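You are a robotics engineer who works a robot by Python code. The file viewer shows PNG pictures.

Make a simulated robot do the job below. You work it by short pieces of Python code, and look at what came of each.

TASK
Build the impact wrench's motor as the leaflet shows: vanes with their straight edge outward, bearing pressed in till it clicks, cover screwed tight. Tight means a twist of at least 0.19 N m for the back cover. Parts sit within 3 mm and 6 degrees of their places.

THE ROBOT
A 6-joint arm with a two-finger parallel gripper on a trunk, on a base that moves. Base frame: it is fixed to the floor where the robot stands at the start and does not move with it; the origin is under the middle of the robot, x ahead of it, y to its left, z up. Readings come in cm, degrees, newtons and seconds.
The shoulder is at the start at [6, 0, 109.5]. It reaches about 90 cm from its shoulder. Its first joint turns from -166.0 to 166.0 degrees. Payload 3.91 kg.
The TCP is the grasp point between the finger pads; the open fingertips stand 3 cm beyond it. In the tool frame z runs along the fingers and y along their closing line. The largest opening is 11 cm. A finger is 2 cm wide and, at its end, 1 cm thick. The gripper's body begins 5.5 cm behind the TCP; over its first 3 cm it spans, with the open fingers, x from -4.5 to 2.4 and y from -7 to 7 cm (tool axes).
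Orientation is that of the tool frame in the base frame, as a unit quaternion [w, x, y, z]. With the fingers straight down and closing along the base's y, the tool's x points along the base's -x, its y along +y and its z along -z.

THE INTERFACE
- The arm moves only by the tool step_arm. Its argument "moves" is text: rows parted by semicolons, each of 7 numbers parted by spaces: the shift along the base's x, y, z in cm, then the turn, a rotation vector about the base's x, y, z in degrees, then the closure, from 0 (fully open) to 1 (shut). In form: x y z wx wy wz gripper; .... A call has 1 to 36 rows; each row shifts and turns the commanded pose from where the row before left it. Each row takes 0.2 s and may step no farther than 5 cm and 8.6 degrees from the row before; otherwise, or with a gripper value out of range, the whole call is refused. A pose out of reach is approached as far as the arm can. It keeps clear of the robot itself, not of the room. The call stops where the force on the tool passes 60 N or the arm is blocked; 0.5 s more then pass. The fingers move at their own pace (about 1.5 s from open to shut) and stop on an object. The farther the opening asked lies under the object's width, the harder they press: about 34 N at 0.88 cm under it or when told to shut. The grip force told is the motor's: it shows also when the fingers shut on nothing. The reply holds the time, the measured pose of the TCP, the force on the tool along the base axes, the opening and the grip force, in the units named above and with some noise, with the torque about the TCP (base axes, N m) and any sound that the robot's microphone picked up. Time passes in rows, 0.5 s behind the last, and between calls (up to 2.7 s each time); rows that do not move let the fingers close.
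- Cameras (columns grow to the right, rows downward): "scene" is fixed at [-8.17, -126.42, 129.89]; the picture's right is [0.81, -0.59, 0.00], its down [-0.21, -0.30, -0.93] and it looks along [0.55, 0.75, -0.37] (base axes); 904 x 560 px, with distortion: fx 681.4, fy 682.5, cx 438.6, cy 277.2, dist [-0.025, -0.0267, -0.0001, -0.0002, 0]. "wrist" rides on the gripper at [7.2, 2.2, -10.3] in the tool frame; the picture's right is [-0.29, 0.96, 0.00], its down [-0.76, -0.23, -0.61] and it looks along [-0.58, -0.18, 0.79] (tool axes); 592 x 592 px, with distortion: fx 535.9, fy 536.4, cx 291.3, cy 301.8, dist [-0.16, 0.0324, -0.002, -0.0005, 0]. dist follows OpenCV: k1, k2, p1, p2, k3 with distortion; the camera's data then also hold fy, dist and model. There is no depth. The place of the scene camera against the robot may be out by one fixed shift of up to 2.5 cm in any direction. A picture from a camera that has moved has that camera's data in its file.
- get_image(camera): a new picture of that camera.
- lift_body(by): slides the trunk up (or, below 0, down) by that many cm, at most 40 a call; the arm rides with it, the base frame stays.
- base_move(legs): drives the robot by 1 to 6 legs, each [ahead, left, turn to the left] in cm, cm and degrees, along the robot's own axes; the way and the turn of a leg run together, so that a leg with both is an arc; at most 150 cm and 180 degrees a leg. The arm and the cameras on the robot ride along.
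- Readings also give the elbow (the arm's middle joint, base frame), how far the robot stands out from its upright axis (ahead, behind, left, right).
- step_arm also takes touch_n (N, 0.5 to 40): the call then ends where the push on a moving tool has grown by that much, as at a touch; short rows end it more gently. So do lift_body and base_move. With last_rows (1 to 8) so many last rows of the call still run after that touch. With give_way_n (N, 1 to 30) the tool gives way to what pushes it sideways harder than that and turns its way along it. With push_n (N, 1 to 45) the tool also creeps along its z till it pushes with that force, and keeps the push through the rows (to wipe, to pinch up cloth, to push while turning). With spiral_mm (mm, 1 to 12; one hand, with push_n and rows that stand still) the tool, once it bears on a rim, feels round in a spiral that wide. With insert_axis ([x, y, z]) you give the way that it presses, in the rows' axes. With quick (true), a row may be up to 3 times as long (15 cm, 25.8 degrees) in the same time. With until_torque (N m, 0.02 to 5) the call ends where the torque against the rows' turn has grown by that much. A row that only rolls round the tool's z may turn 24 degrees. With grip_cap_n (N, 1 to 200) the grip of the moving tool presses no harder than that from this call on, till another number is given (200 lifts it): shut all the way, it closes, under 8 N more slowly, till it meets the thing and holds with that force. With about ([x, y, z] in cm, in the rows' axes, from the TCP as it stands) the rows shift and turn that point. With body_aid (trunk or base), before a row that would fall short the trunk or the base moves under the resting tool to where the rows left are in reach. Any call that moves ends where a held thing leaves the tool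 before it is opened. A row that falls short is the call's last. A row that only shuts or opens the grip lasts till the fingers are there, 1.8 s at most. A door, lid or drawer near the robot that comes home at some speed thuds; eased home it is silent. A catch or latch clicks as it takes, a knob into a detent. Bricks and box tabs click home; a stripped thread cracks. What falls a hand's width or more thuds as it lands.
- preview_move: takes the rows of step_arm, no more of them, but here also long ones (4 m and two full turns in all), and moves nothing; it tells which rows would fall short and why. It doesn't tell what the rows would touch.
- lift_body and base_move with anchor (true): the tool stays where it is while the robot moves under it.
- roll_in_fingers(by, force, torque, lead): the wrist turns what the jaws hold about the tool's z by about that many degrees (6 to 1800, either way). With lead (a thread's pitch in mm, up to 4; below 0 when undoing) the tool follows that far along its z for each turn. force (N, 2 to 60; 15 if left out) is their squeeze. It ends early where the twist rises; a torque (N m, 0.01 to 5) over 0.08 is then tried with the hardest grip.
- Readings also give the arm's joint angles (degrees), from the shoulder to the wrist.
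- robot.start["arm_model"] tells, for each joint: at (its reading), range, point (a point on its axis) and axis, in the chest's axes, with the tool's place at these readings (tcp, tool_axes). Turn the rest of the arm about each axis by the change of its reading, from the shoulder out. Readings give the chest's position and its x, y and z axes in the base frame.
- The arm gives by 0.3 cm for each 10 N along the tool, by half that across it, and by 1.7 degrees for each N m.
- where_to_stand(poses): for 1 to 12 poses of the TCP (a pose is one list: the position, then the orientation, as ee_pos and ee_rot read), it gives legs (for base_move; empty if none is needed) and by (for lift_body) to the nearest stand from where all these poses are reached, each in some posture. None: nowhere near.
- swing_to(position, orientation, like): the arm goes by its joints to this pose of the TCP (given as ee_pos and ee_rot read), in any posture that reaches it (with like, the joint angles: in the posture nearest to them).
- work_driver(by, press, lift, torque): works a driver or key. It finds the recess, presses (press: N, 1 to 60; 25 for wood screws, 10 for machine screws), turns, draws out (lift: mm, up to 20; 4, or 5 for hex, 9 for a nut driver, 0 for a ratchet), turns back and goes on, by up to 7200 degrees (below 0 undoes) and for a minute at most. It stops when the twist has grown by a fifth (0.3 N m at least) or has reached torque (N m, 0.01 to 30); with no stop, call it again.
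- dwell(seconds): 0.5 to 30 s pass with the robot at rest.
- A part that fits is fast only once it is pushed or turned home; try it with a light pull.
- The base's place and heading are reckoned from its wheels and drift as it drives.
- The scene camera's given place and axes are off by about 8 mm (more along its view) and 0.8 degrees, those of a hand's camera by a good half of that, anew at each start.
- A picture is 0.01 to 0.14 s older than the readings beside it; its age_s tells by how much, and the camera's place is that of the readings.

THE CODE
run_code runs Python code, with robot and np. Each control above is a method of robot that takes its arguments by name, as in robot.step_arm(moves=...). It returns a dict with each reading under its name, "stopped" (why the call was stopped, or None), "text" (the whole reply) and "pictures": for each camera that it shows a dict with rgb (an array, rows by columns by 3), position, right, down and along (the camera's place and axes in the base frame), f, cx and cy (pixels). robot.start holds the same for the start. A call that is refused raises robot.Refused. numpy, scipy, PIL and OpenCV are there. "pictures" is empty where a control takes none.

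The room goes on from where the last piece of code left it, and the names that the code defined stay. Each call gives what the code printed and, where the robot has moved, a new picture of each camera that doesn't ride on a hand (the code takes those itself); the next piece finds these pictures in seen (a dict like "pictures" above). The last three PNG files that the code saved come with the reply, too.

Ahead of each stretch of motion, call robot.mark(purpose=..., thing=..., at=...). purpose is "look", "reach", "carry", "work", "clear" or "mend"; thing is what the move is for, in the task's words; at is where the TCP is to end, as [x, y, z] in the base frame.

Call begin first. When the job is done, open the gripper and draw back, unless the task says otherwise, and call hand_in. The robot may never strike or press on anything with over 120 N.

Request:
begin()

```text
The code runs in /workdir/runs/start0.
time: 0.0
ee_pos: [40.82, 21.04, 117.48]
ee_rot: [-0.001, 0.0, 1.0, -0.001]
contact_force: [0.0, 0.3, -0.6]
wrist_torque: [-0.01, 0.01, -0.01]
opening: 10.98
gripper_force: 0.0
joint angles: [-31.1, 16.8, 0.0, 80.1, 0.0, 83.0, 31.1]
elbow: [12.44, 3.84, 145.67]
trunk travel left (down, up): [-53.5, 5.5]
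robot x, y, heading: [-0.01, 0.09, 0.2]
stands out: [46.2, 29.6, 29.6, 29.6]
chest position: [0.02, 0.07, 109.47]
chest axes: [[1.0, 0.0, -0.0004], [0.0, 1.0, -0.0008], [0.0004, 0.0008, 1.0]]
at 0 s; pictures: scene
```

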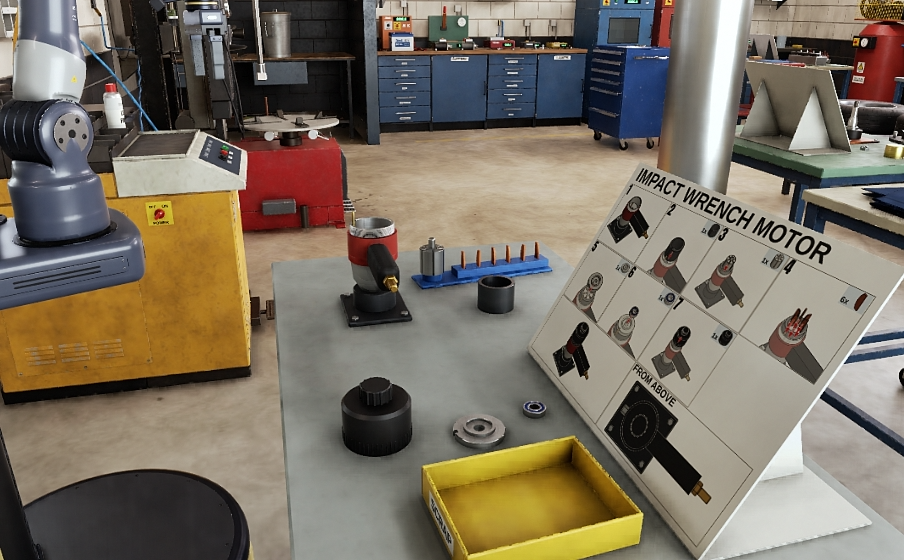

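```python
import numpy as np, cv2
from PIL import Image
print({k:v for k,v in robot.start.items() if k not in('pictures',)})
s=robot.get_image(camera='scene'); w=robot.get_image(camera='wrist')
print(s.keys()); 
S=s['pictures']['scene']; W=w['pictures']['wrist']
print({k:v for k,v in S.items() if k!='rgb'}); print({k:v for k,v in W.items() if k!='rgb'})
def crop(rgb,x0,y0,x1,y1,k,name):
    im=Image.fromarray(rgb[y0:y1,x0:x1]).resize((int((x1-x0)*k),int((y1-y0)*k)),Image.LANCZOS); im.save(name)
crop(S['rgb'],520,150,904,560,3,'a.png')
crop(S['rgb'],320,190,580,340,5,'b.png')
Image.fromarray(W['rgb']).save('c.png')
```

```text
{'stopped': None, 'text': 'time: 0.0\nee_pos: [40.82, 21.04, 117.48]\nee_rot: [-0.001, 0.0, 1.0, -0.001]\ncontact_force: [0.0, 0.3, -0.6]\nwrist_torque: [-0.01, 0.01, -0.01]\nopening: 10.98\ngripper_force: 0.0\njoint angles: [-31.1, 16.8, 0.0, 80.1, 0.0, 83.0, 31.1]\nelbow: [12.44, 3.84, 145.67]\ntrunk travel left (down, up): [-53.5, 5.5]\nrobot x, y, heading: [-0.01, 0.09, 0.2]\nstands out: [46.2, 29.6, 29.6, 29.6]\nchest position: [0.02, 0.07, 109.47]\nchest axes: [[1.0, 0.0, -0.0004], [0.0, 1.0, -0.0008], [0.0004, 0.0008, 1.0]]', 'time': 0.0, 'ee_pos': [40.82, 21.04, 117.48], 'ee_rot': [-0.001, 0.0, 1.0, -0.001], 'contact_force': [0.0, 0.3, -0.6], 'wrist_torque': [-0.01, 0.01, -0.01], 'opening': 10.98, 'gripper_force': 0.0, 'joint angles': [-31.1, 16.8, 0.0, 80.1, 0.0, 83.0, 31.1], 'elbow': [12.44, 3.84, 145.67], 'trunk travel left (down, up)': [-53.5, 5.5], 'robot x, y, heading': [-0.01, 0.09, 0.2], 'stands out': [46.2, 29.6, 29.6, 29.6], 'chest position': [0.02, 0.07, 109.47], 'chest axes': [[1.0, 0.0, -0.0004], [0.0, 1.0, -0.0008], [0.0004, 0.0008, 1.0]], 'arm_model': {'at': [-31.06, 16.82, 0.0, 80.14, 0.0, 83.05, 31.07], 'range': [[-164.0, 164.0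], [-84.0, 118.0], [0.0, 0.0], [2.0, 152.0], [-164.0, 164.0], [-115.0, 115.0], [-172.0, 172.0]], 'point': [[5.96, -0.08, -16.54], [5.96, -0.09, 0.02], [8.66, 1.53, 10.47], [12.5, 3.83, 35.74], [21.34, 9.15, 31.46], [40.77, 20.86, 28.71], [40.77, 20.86, 21.71]], 'axis': [[0.0004, 0.0008, -1.0], [-0.516, 0.8566, 0.0005], [0.0, 0.0, 0.0], [-0.516, 0.8566, 0.0005], [0.8503, 0.5123, -0.1203], [-0.516, 0.8566, 0.0005], [0.0004, 0.0008, -1.0]], 'slides': [False, False, False, False, False, False, False], 'tcp': [40.77, 20.87, 8.21], 'tool_axes': [[-1.0, 0.0, -0.0004], [0.0, 1.0, 0.0008], [0.0004, 0.0008, -1.0]]}}
dict_keys(['stopped', 'text', 'taken', 'pictures'])
{'position': array([  -8.17, -126.42,  129.89]), 'right': array([ 0.8106, -0.5857,  0.    ]), 'down': array([-0.2139, -0.296 , -0.9309]), 'along': array([ 0.5452,  0.7546, -0.3652]), 'f': 681.4, 'cx': 438.6, 'cy': 277.2, 'fy': 682.5, 'dist': array([-0.025 , -0.0267, -0.0001, -0.0002,  0.    ]), 'model': 'radial', 'age_s': 0.076}
{'position': array([ 33.44,  23.32, 127.85]), 'right': array([2.900e-01, 9.571e-01, 1.000e-04]), 'down': array([ 0.7596, -0.2303,  0.6083]), 'along': array([ 0.5822, -0.1763, -0.7937]), 'f': 535.9, 'cx': 291.3, 'cy': 301.8, 'fy': 536.4, 'dist': array([-0.16  ,  0.0324, -0.002 , -0.0005,  0.    ]), 'model': 'radial', 'age_s': 0.087}
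at 0 s; pictures: a.png, b.png, c.png
```

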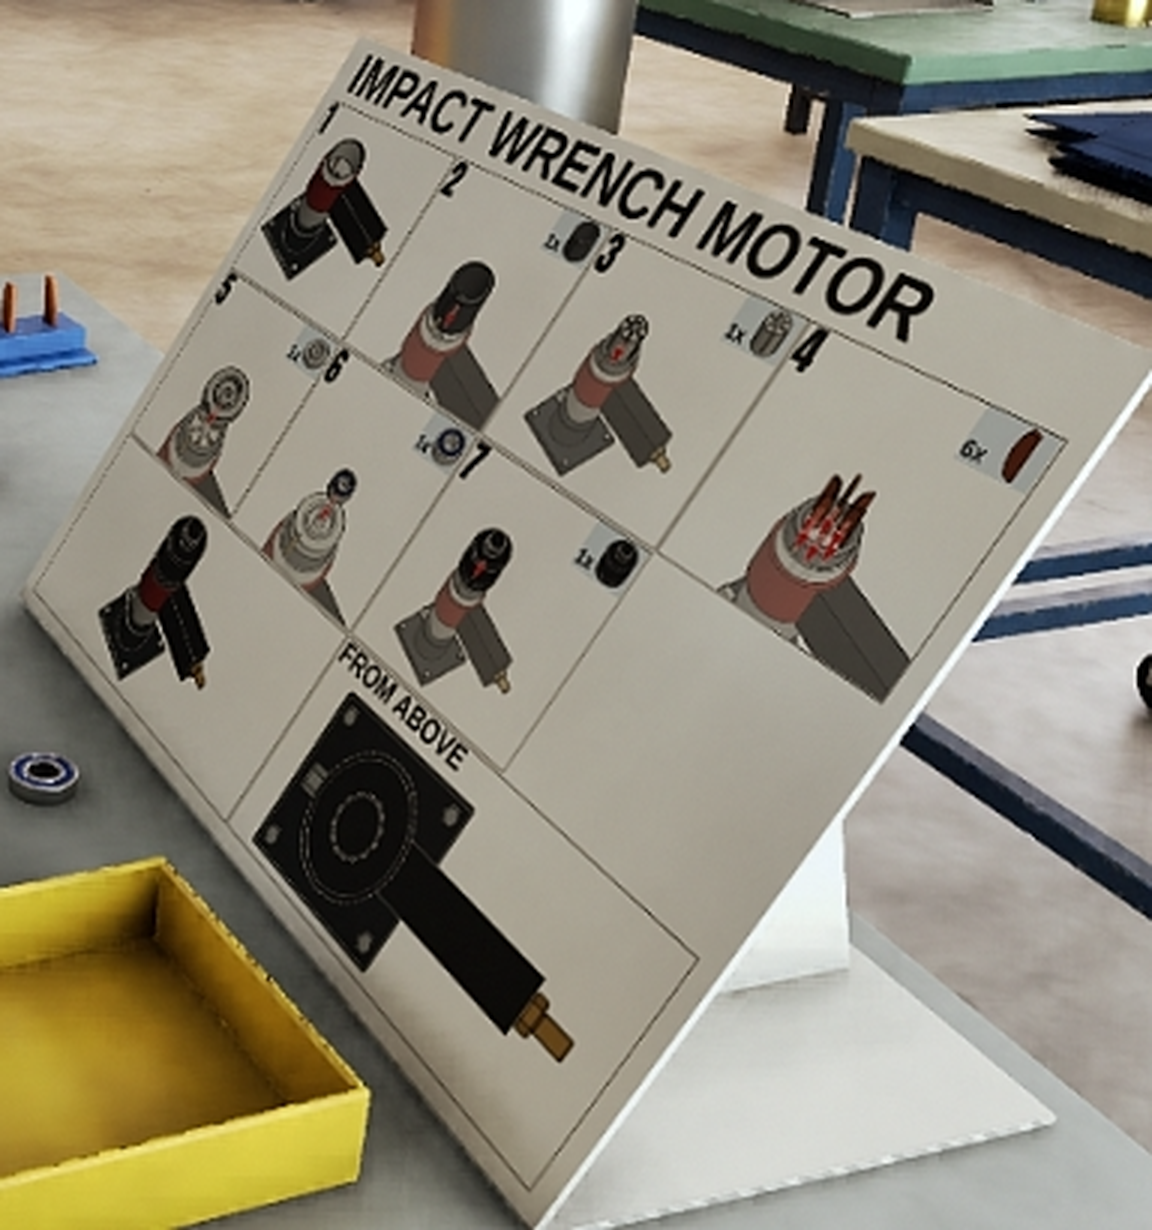

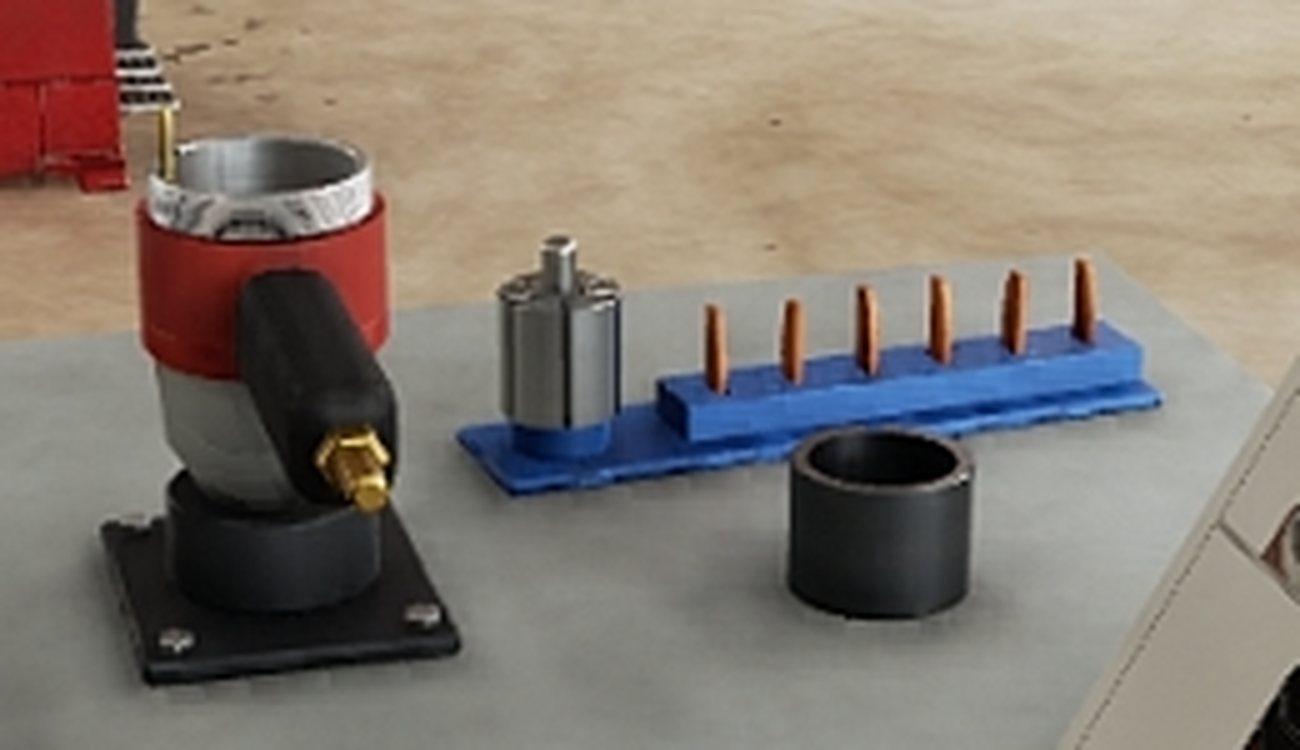

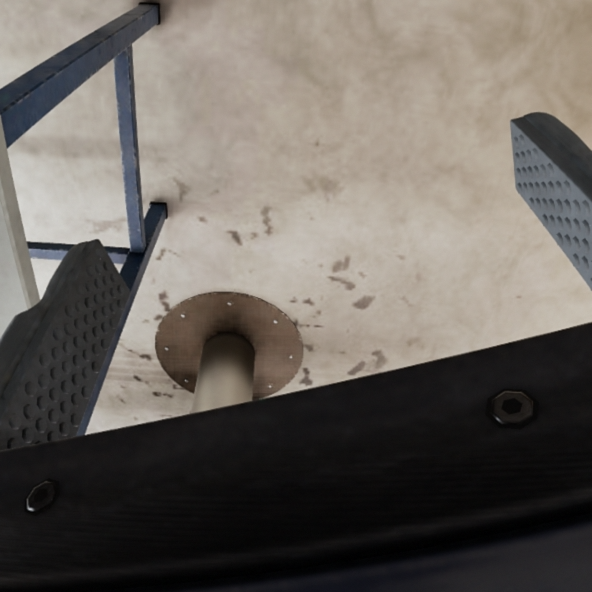

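```python
def grab(cam,n=1):
    ims=[];P=None
    for i in range(n):
        P=robot.get_image(camera=cam)['pictures'][cam]; ims.append(P['rgb'].astype(np.float32))
    P=dict(P); P['rgb']=np.clip(np.mean(ims,0)+.5,0,255).astype(np.uint8); return P
def Kof(P): return np.array([[P['f'],0,P['cx']],[0,P['fy'],P['cy']],[0,0,1.]])
def Rof(P): return np.array([P['right'],P['down'],P['along']],float)
def ray(P,u,v):
    n=cv2.undistortPointsIter(np.array([[[u,v]]],float),Kof(P),np.array(P['dist'],float),None,None,(3,100,1e-9))[0,0]
    d=Rof(P).T@np.array([n[0],n[1],1.]); return d/np.linalg.norm(d)
def onz(P,u,v,z):
    d=ray(P,u,v); p=np.array(P['position'],float); return p+d*(z-p[2])/d[2]
def proj(P,X):
    X=np.atleast_2d(np.array(X,float)); c=(X-np.array(P['position']))@Rof(P).T
    return cv2.projectPoints(c,np.zeros(3),np.zeros(3),Kof(P),np.array(P['dist'],float))[0][:,0]
S=grab('scene',8); S0=S
src=np.float32([[640,163],[904,268],[698,558],[528,349]])
src=np.float32([[640,163],[915,272],[698,560],[528,349]])
H=cv2.getPerspectiveTransform(src,np.float32([[0,0],[1400,0],[1400,1100],[0,1100]]))
Image.fromarray(cv2.warpPerspective(S['rgb'],H,(1400,1100),flags=cv2.INTER_CUBIC)).save('a.png')
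crop(S['rgb'],320,360,580,480,5,'b.png')
crop(S['rgb'],330,190,460,335,8,'c.png')
for z in (70,75,80,85,90):
    print(z,[onz(S,u,v,z)[:2].round(1) for u,v in [(272,263),(540,242),(289,559),(377,310),(496,305),(377,440),(479,433),(534,411)]])
```

```text
70 [array([52.6, 30.2]), array([119.7,   2.5]), array([ 13.9, -65.8]), array([ 59.3, -10.5]), array([ 81.7, -23.4]), array([ 34.7, -51.3]), array([ 48.2, -58.9]), array([ 59.2, -59.3])]
75 [array([47.6, 17.1]), array([109. ,  -8.3]), array([ 12.1, -70.9]), array([ 53.6, -20.2]), array([ 74.2, -32. ]), array([ 31.1, -57.6]), array([ 43.5, -64.5]), array([ 53.6, -64.9])]
80 [array([42.5,  4. ]), array([ 98.3, -19. ]), array([ 10.2, -75.9]), array([ 48. , -29.9]), array([ 66.7, -40.6]), array([ 27.5, -63.9]), array([ 38.8, -70.1]), array([ 48. , -70.5])]
85 [array([37.4, -9. ]), array([ 87.6, -29.8]), array([  8.4, -81. ]), array([ 42.4, -39.5]), array([ 59.2, -49.2]), array([ 24. , -70.1]), array([ 34.1, -75.8]), array([ 42.4, -76.1])]
90 [array([ 32.3, -22.1]), array([ 77. , -40.6]), array([  6.5, -86.1]), array([ 36.7, -49.2]), array([ 51.7, -57.8]), array([ 20.4, -76.4]), array([ 29.4, -81.4]), array([ 36.7, -81.7])]
at 0 s; pictures: a.png, b.png, c.png
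```

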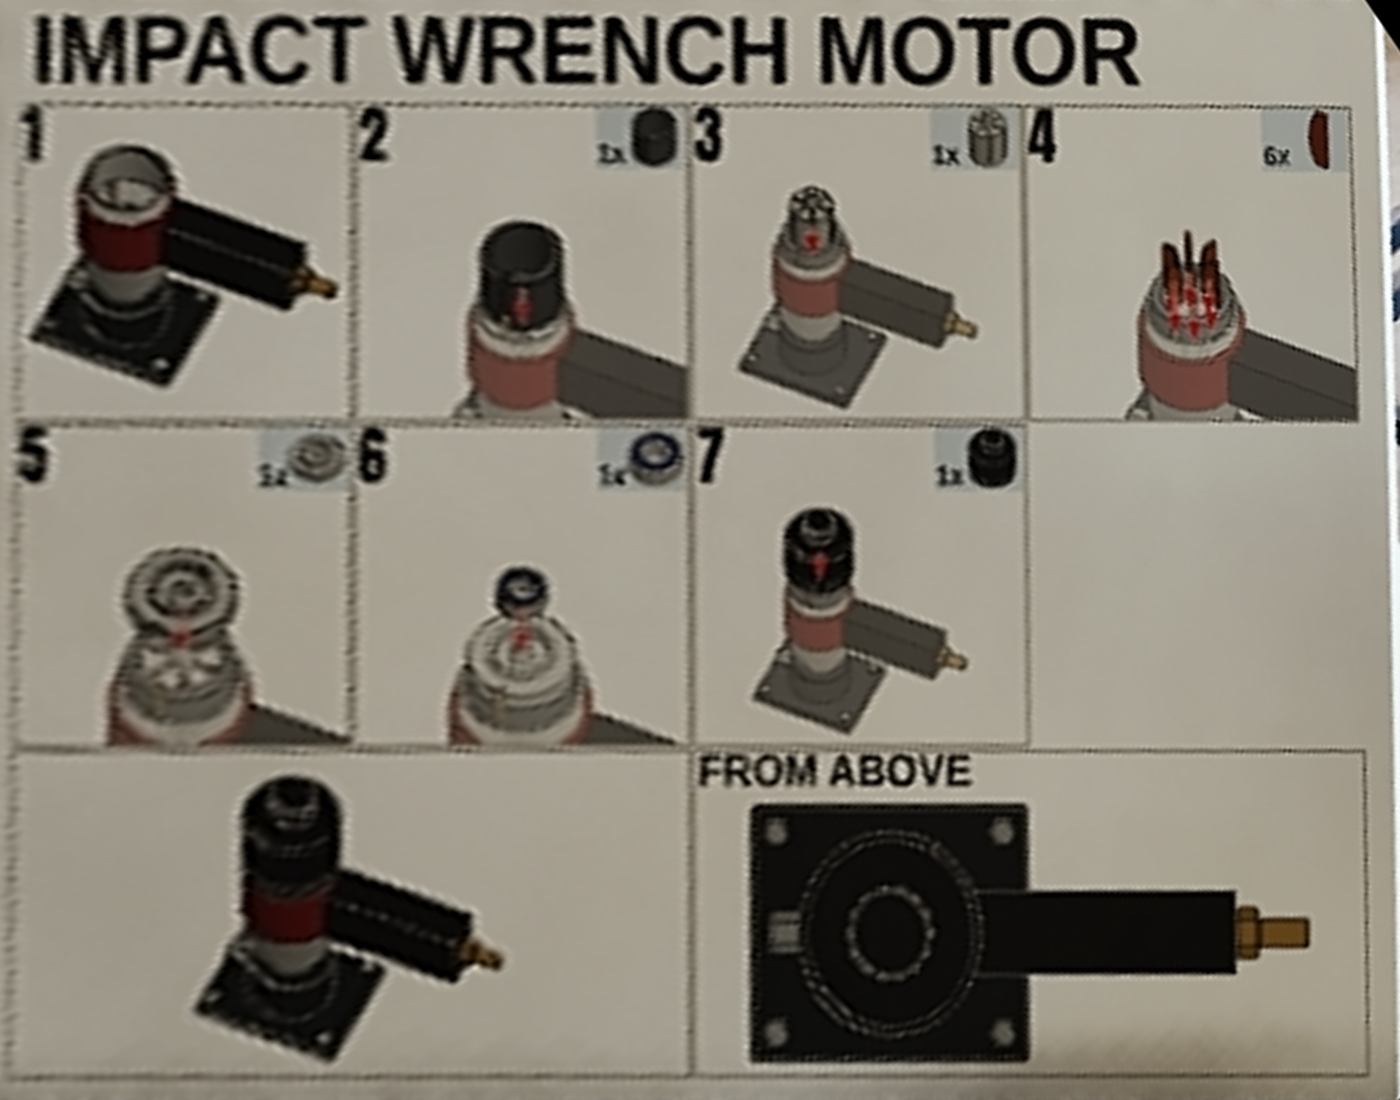

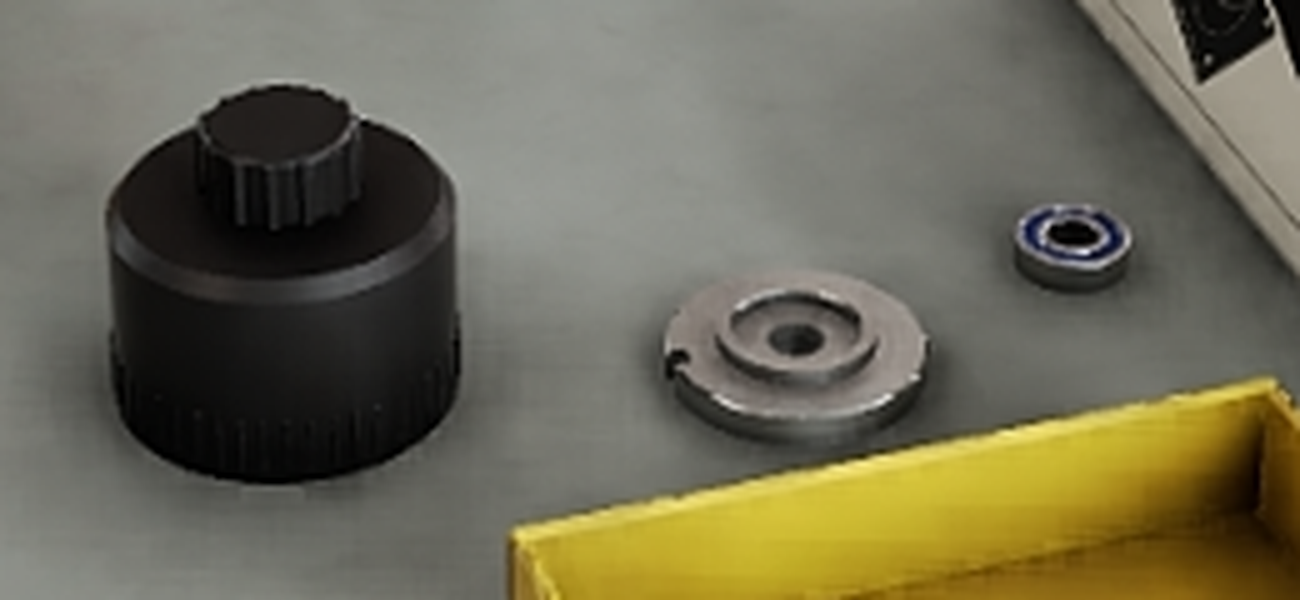

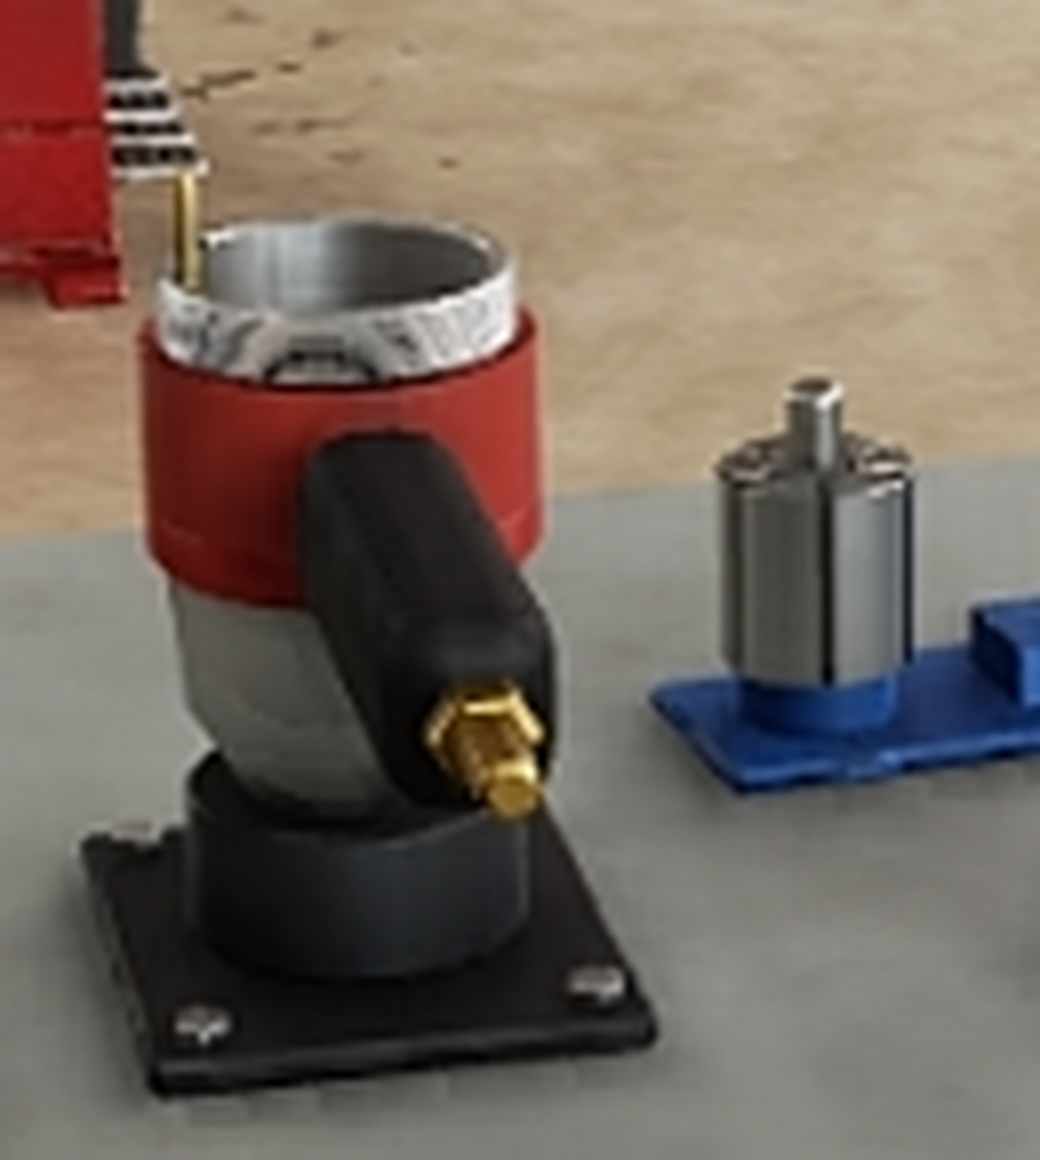

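```python
W=grab('wrist',6); W0=W
crop(W['rgb'],0,0,200,400,3,'a.png')
for z in (70,75,80,85,90,95):
    print(z,[onz(S,u,v,z)[:2].round(1) for u,v in [(272,263),(540,242)]],[onz(W,u,v,z)[:2].round(1) for u,v in [(2,145),(15,215),(30,295)]])
crop(S['rgb'],0,0,452,560,2,'b.png')
```

```text
70 [array([52.6, 30.2]), array([119.7,   2.5])] [array([ 44. , -15.2]), array([ 52.6, -18.9]), array([ 64.2, -24.2])]
75 [array([47.6, 17.1]), array([109. ,  -8.3])] [array([ 43.1, -11.9]), array([ 50.9, -15.3]), array([ 61.5, -20.1])]
80 [array([42.5,  4. ]), array([ 98.3, -19. ])] [array([42.2, -8.6]), array([ 49.3, -11.6]), array([ 58.8, -16. ])]
85 [array([37.4, -9. ]), array([ 87.6, -29.8])] [array([41.3, -5.2]), array([47.6, -8. ]), array([ 56.2, -11.9])]
90 [array([ 32.3, -22.1]), array([ 77. , -40.6])] [array([40.4, -1.9]), array([46. , -4.3]), array([53.5, -7.8])]
95 [array([ 27.3, -35.2]), array([ 66.3, -51.3])] [array([39.5,  1.4]), array([44.3, -0.7]), array([50.9, -3.7])]
at 0 s; pictures: a.png, b.png
```

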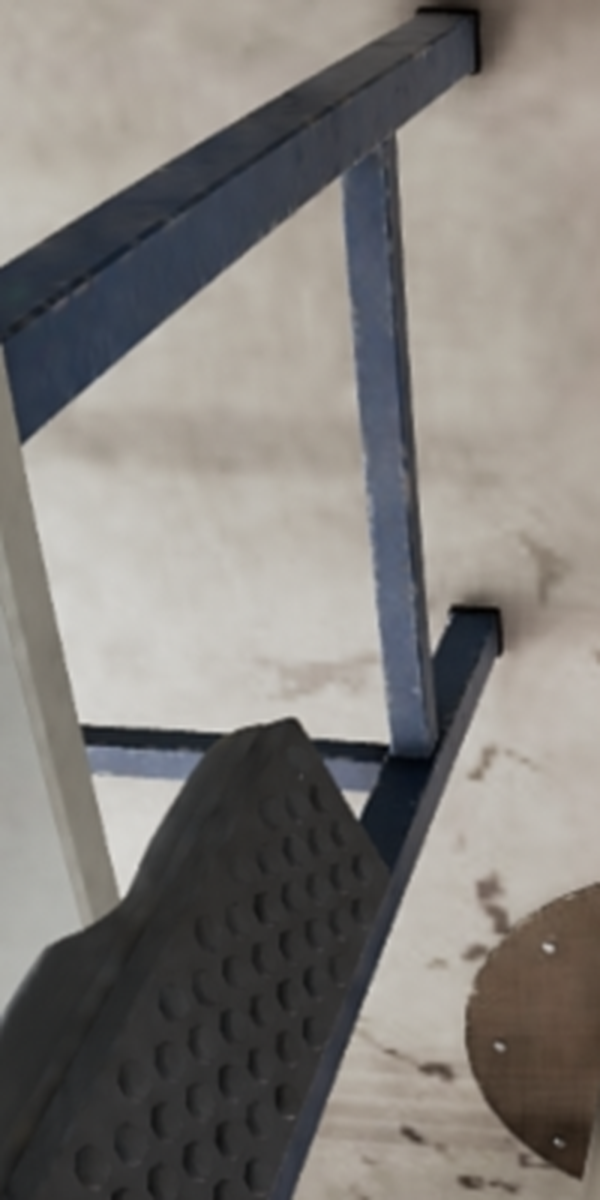

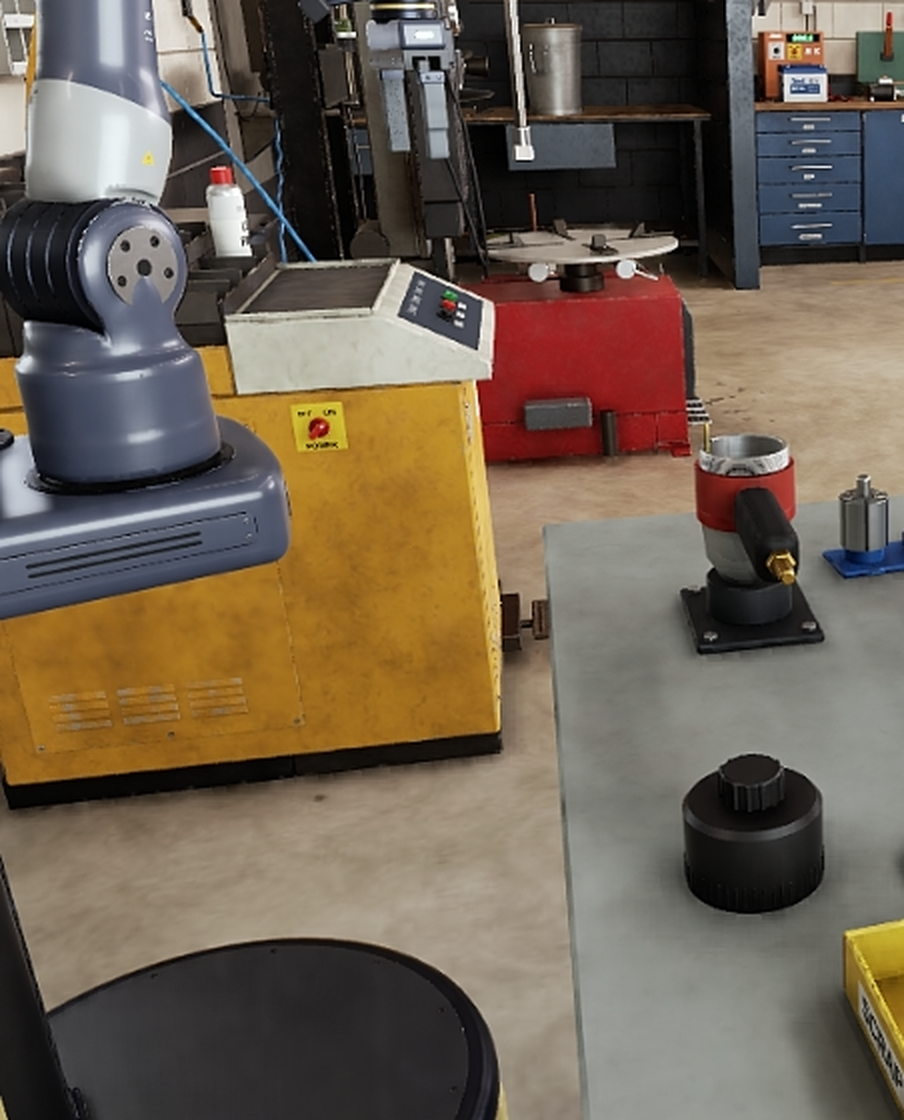

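```python
zt=83.5
for n,(u,v,z) in dict(housing=(377,311,zt),rotor=(432,281,zt),v1=(464,267,zt+2.3),v6=(537,258,zt+2.3),cyl=(496,306,zt),cover=(377,439,zt),plate=(479,434,zt),bear=(534,412,zt),
    l1=(528,350,zt),l2=(698,559,zt)).items():
    p=onz(S,u,v,z); print(n,p.round(1), np.linalg.norm(p[:2]-[12.6,-27.7]).round(1))
print('leg feet',onz(W0,152,12,0),onz(W0,160,208,0))
q=[0,0,1,0]
print(robot.where_to_stand(poses=[list(onz(S,537,258,zt+2.3)+[0,0,5])+q,list(onz(S,537,258,zt+2.3)+[0,0,14])+q,[44,-36.6,112]+q,[44,-74.4,86.8]+q,[25,-68,94]+q]))
```

```text
housing [ 43.9 -37.   83.5] 32.6
rotor [ 59.  -31.4  83.5] 46.5
v1 [ 64.5 -33.9  85.8] 52.2
v6 [ 78.8 -38.2  85.8] 67.0
cyl [ 61.2 -47.   83.5] 52.2
cover [ 25.1 -68.1  83.5] 42.3
plate [ 35.4 -74.2  83.5] 51.8
bear [ 43.9 -74.6  83.5] 56.4
l1 [ 54.6 -61.9  83.5] 54.2
l2 [  39.1 -101.5   83.5] 78.4
leg feet [ 4.10533835e+01 -1.11874131e+01 -1.42108547e-14] [ 86.71733921 -29.61113764   0.        ]
{'stopped': None, 'text': 'legs: [[15.0, -37.5, 0.0]]\nby: 0.0', 'legs': [[15.0, -37.5, 0.0]], 'by': 0.0, 'pictures': {}}
at 0 s; pictures: scene
```

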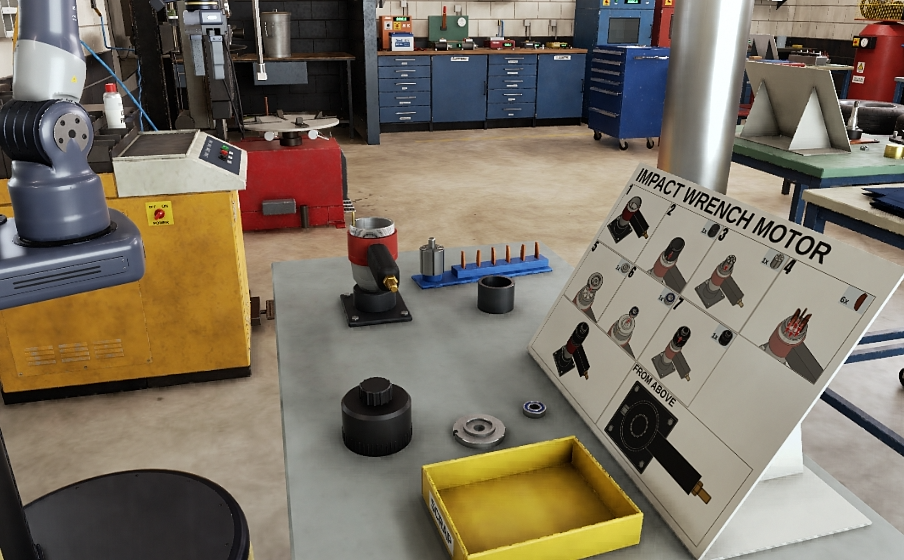

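```python
robot.mark(purpose='reach',thing='cylinder',at=[48.8,-8,117.5])
r=robot.base_move(legs=[[8,-29,0]])
print(r['text'])
W1=grab('wrist',4); Image.fromarray(W1['rgb']).save('a.png')
print({k:v for k,v in W1.items() if k!='rgb'})
```

```text
time: 1.9
ee_pos: [49.05, -7.75, 117.64]
ee_rot: [0.0, -0.001, 1.0, 0.001]
contact_force: [0.2, -0.5, 0.6]
wrist_torque: [0.05, 0.0, -0.02]
opening: 10.98
gripper_force: 0.0
joint angles: [-31.0, 16.8, 0.0, 80.1, 0.0, 83.1, 31.0]
elbow: [20.37, -25.07, 145.21]
trunk travel left (down, up): [-53.5, 5.5]
robot x, y, heading: [8.29, -28.54, 0.1]
stands out: [46.3, 29.6, 29.6, 29.6]
chest position: [8.28, -28.93, 109.48]
chest axes: [[1.0, 0.0018, -0.0009], [-0.0018, 1.0, 0.0009], [0.0009, -0.0009, 1.0]]
{'position': array([ 41.67,  -5.7 , 127.91]), 'right': array([ 2.885e-01,  9.575e-01, -2.000e-04]), 'down': array([ 0.7618, -0.2294,  0.6058]), 'along': array([ 0.58  , -0.1749, -0.7956]), 'f': 535.9, 'cx': 291.3, 'cy': 301.8, 'fy': 536.4, 'dist': array([-0.16  ,  0.0324, -0.002 , -0.0005,  0.    ]), 'model': 'radial', 'age_s': 0.079}
at 2 s; pictures: scene, a.png
```

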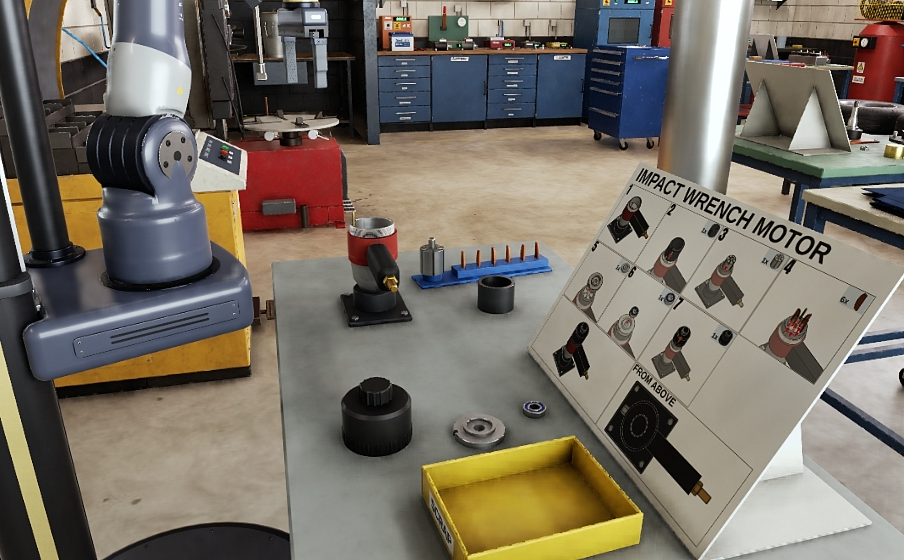

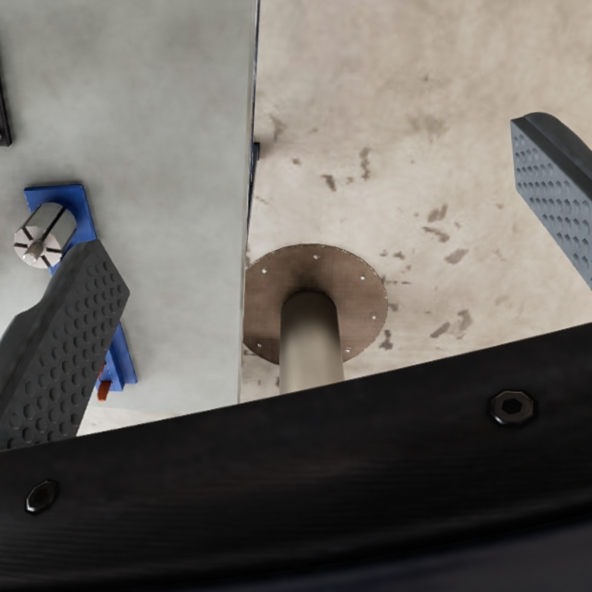

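```python
for i in range(5):
    g=robot.get_image(camera='wrist'); P=g['pictures']['wrist']; print(P['position'],P['along'],P['right'],g['text'][:200],g['taken'])
def tri(obs):
    A=np.zeros((3,3));b=np.zeros(3)
    for P,u,v in obs:
        d=ray(P,u,v);M=np.eye(3)-np.outer(d,d);A+=M;b+=M@np.array(P['position'])
    X=np.linalg.solve(A,b); return X,[ (proj(P,X)[0]-[u,v]).round(1) for P,u,v in obs]
print(tri([(S0,431.6,238.5),(W1,29,258)]))
print(tri([(S0,411.6,277),(W1,80,184)]))
print(tri([(S0,422.5,288),(W1,24,188)]))
crop(W1['rgb'],0,150,150,420,4,'a.png')
```

```text
[ 41.67  -5.7  127.91] [ 0.58   -0.1749 -0.7956] [ 2.885e-01  9.575e-01 -2.000e-04] taken 
[ 41.67  -5.7  127.91] [ 0.58   -0.1749 -0.7956] [ 2.885e-01  9.575e-01 -2.000e-04] taken 
[ 41.67  -5.7  127.91] [ 0.58   -0.1749 -0.7956] [ 2.885e-01  9.575e-01 -2.000e-04] taken 
[ 41.67  -5.7  127.91] [ 0.58   -0.1749 -0.7956] [ 2.885e-01  9.575e-01 -2.000e-04] taken 
[ 41.67  -5.7  127.91] [ 0.58   -0.1749 -0.7956] [ 2.885e-01  9.575e-01 -2.000e-04] taken 
(array([ 57.49990097, -33.02643544,  92.22974971]), [array([-1.3,  1. ]), array([-0.2,  3.5])])
(array([ 55.39253616, -29.71620039,  84.46220093]), [array([-1.1,  0.6]), array([-0.1,  2.4])])
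(array([ 54.06835353, -35.09946121,  84.39245692]), [array([-1.2,  0.7]), array([-0.1,  2.7])])
at 2 s; pictures: a.png
```

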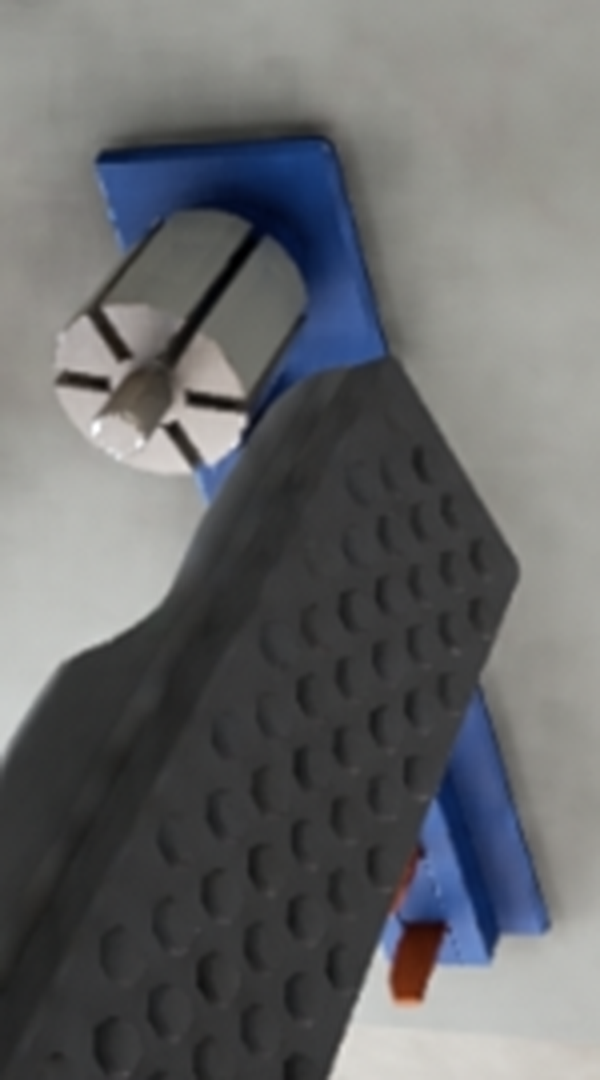

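```python
from scipy.spatial.transform import Rotation as Rot, Slerp
from scipy.interpolate import PchipInterpolator, CubicSpline
R0=np.diag([-1.,1,-1])
def Ryaw(psi): return Rot.from_euler('z',psi,degrees=True).as_matrix()@R0
def q2R(q): return Rot.from_quat([q[1],q[2],q[3],q[0]]).as_matrix()
def yawof(R): M=R@R0.T; return np.degrees(np.arctan2(M[1,0],M[0,0]))
class C: pass
C.p=np.array(r['ee_pos'],float); C.psi=0.0; C.g=0.0; C.last=r
LOG=[]; V={}
def clos(w): return float(np.clip(1-w/11.0,0,1))
def brief(r):
    R=q2R(r['ee_rot'])
    print('t',r['time'],'pos',r['ee_pos'],'cmd',C.p.round(2),'yaw %.2f/%.2f'%(yawof(R),C.psi),'z',R[:,2].round(4),'F',r['contact_force'],'T',r['wrist_torque'],'open',r['opening'],'gf',r['gripper_force'],'stop',r['stopped'])
    known=('time','ee_pos','ee_rot','contact_force','wrist_torque','opening','gripper_force','elbow','robot x','stands out','chest')
    print('   ',' | '.join(l for l in r['text'].split('\n') if not l.startswith(known)))
def path(wps,v=3.5,w=7.5,nmin=2):
    # wps: list of (x,y,z,psi,g); smooth path from the commanded pose
    P=np.array([[*C.p,C.psi,C.g]]+[list(x) for x in wps],float)
    d=np.maximum(np.maximum(np.linalg.norm(np.diff(P[:,:3],axis=0),axis=1)/v,np.abs(np.diff(P[:,3]))/w),1e-3)
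    s=np.r_[0,np.cumsum(d)]
    f=PchipInterpolator(s,P,axis=0) if len(P)>2 else (lambda t:P[0]+np.outer(t/s[-1],P[1]-P[0]))
    ss=np.linspace(0,s[-1],2001);Q=f(ss)
    dd=np.maximum(np.linalg.norm(np.diff(Q[:,:3],axis=0),axis=1)/v,np.abs(np.diff(Q[:,3]))/w)+1e-9
    L=np.r_[0,np.cumsum(dd)]
    n=max(nmin,int(np.ceil(L[-1]+1.2)))
    wt=np.ones(n)
    if n>=3: wt[0]=.5; wt[-1]=.35
    if n>=6: wt[-2]=.75
    while L[-1]/wt.sum()>1.1: wt=np.insert(wt,1,1.)
    u=np.r_[0,np.cumsum(wt)]/wt.sum()*L[-1]
    return f(np.interp(u,L,ss))
def rows_of(Q):
    Qr=np.round(Q,3); D=np.diff(Qr,axis=0)
    return ['%.3f %.3f %.3f 0 0 %.3f %.4f'%(*d[:4],np.clip(q[4],0,1)) for d,q in zip(D,Q[1:])]
def run(Q,hold=0,**kw):
    rows=rows_of(Q)+['0 0 0 0 0 0 %.4f'%Q[-1,4]]*hold
    while rows:
        r=robot.step_arm(moves='; '.join(rows[:36]),**kw); rows=rows[36:]
        if r['stopped']: break
    C.p=Q[-1,:3].copy(); C.psi=Q[-1,3]; C.g=Q[-1,4]; C.last=r
    brief(r); LOG.append((C.p.copy(),C.psi,r))
    if r['stopped']: sync(r)
    return r
def sync(r):
    C.p=np.array(r['ee_pos'],float); y=yawof(q2R(r['ee_rot'])); C.psi=C.psi+((y-C.psi+180)%360-180); C.last=r
def go(wps,v=3.5,w=7.5,hold=0,**kw): return run(path(wps,v,w),hold,**kw)
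def look(name,n=6,save='a.png',k=2):
    P=grab('wrist',n); P['cmd']=(C.p.copy(),C.psi); P['ee']=np.array(C.last['ee_pos']); P['R']=q2R(C.last['ee_rot']); P['r']=C.last; V[name]=P
    if save: crop(P['rgb'],0,0,592,460,k,save)
    print(name,'cam',P['position'],'in tool',(P['R'].T@(P['position']-P['ee'])).round(2),'vs cmd',(Ryaw(C.psi).T@(P['position']-C.p)).round(2))
    return P
V['w0']=W0;V['w1']=W1
robot.mark(purpose='reach',thing='cylinder',at=[45,-37,113])
go([(45,-37,113,-20,0.0)])
P=look('h1')
```

```text
t 4.3 pos [45.07, -37.05, 112.97] cmd [ 45. -37. 113.] yaw -19.81/-20.00 z [-0.0013  0.0043 -1.    ] F [0.7, 0.1, 0.9] T [0.0, -0.01, -0.01] open 10.98 gf 0.0 stop None
    joint angles: [15.4, 5.7, 0.0, 101.1, 0.3, 73.3, 4.5] | joints allow a turn about the tool's z of: [160.0, -170.0] | trunk travel left (down, up): [-53.5, 5.5]
h1 cam [ 38.83 -32.7  123.19] in tool [  7.37   2.01 -10.19] vs cmd [  7.27   1.93 -10.19]
at 4 s; pictures: scene, a.png
```

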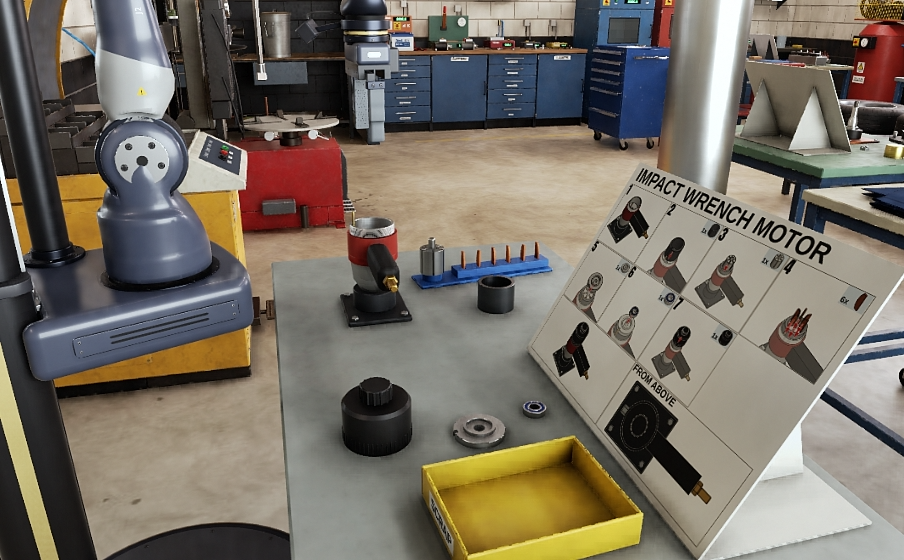

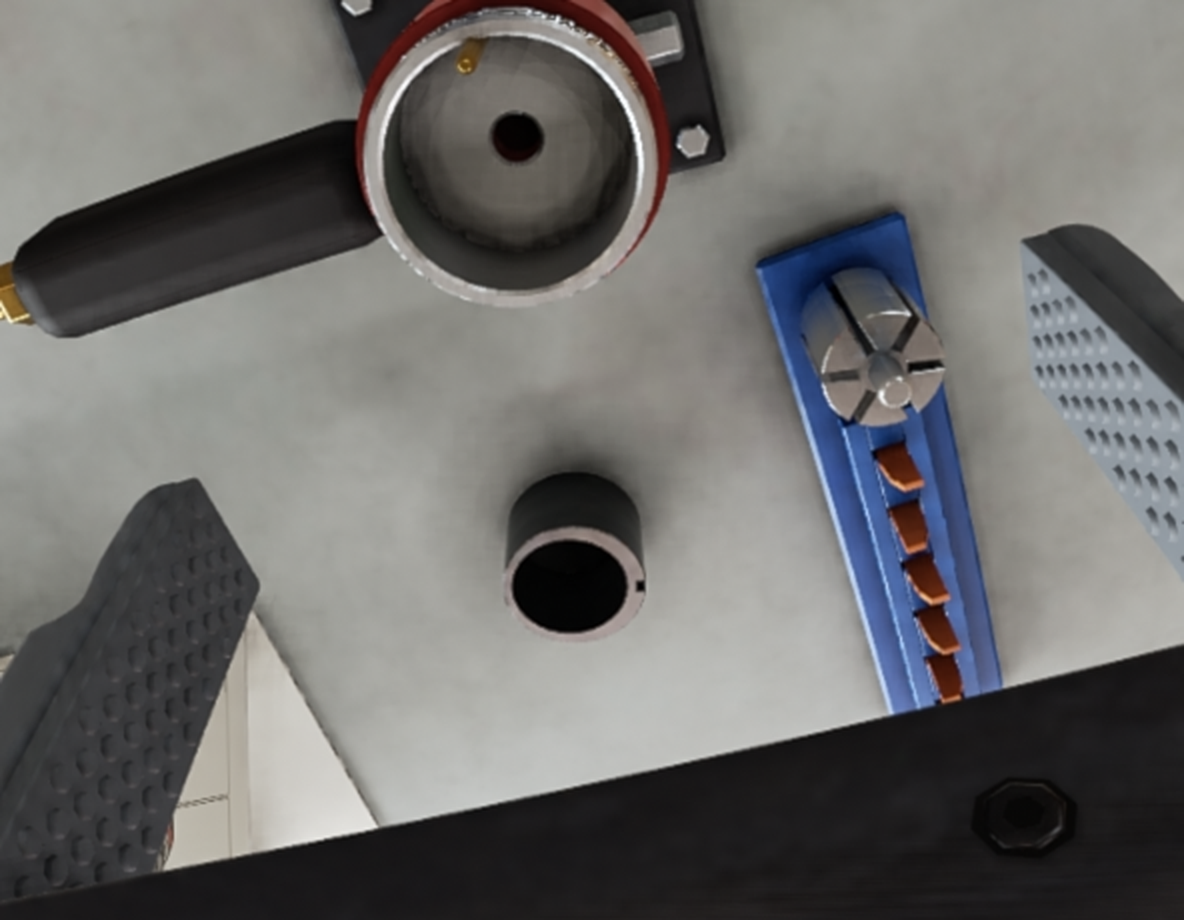

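```python
P=V['h1']
def cropg(rgb,x0,y0,x1,y1,k,name,gam=1.0,grid=10,pts=None,lines=None):
    a=rgb.astype(np.float32)/255; a=(a**gam*255).astype(np.uint8)
    M=np.array([[k,0,-x0*k],[0,k,-y0*k]],float)  # pixel centre (x0,y0) maps to (0,0)
    im=cv2.warpAffine(a,M,(int((x1-x0)*k),int((y1-y0)*k)),flags=cv2.INTER_CUBIC)
    if grid:
        for x in range(int(np.ceil(x0/grid))*grid,int(x1),grid):
            X=int((x-x0)*k); cv2.line(im,(X,0),(X,8),(255,255,0),1); cv2.putText(im,str(x),(X+2,20),0,.4,(255,255,0),1)
        for y in range(int(np.ceil(y0/grid))*grid,int(y1),grid):
            Y=int((y-y0)*k); cv2.line(im,(0,Y),(8,Y),(255,255,0),1); cv2.putText(im,str(y),(10,Y+4),0,.4,(255,255,0),1)
    if pts is not None:
        for u,v in pts: cv2.circle(im,(int((u-x0)*k*16),int((v-y0)*k*16)),20,(0,255,0),-1,cv2.LINE_AA,4)
    if lines is not None:
        for L in lines: cv2.polylines(im,[((np.array(L)-[x0,y0])*k*16).astype(np.int32)],False,(0,255,255),1,cv2.LINE_AA,4)
    if name: Image.fromarray(im).save(name)
    return im
cropg(P['rgb'],170,0,350,160,6,'a.png',.8)
cropg(P['rgb'],240,225,340,330,9,'b.png',.6)
cropg(P['rgb'],370,100,510,365,5,'c.png',.9)
print(tri([(S0,431.6,238.5),(W1,29,258),(P,447,196)]), tri([(W1,29,258),(P,447,196)]))
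print(tri([(W1,80,184),(P,450.5,106)]),tri([(W1,24,188),(P,378,133)]))
print(tri([(S0,353,211),(P,232.5,32.5)]))
```

```text
(array([ 57.31591555, -33.31752152,  92.13680664]), [array([-1.2,  2.1]), array([-3.8,  2. ]), array([5.7, 2. ])]) (array([ 57.61567296, -33.60263647,  91.14477978]), [array([-0.1, -0.7]), array([0.3, 0.9])])
(array([ 55.44821622, -30.06186688,  83.60221041]), [array([-0., -0.]), array([-0.1,  0.1])]) (array([ 54.15138885, -35.66592427,  83.32682753]), [array([0. , 0.2]), array([-0.1, -0.2])])
(array([ 40.47955515, -36.67016115, 101.10392321]), [array([ 0.2, -0.1]), array([-0.3, -1.1])])
at 4 s; pictures: a.png, b.png, c.png
```

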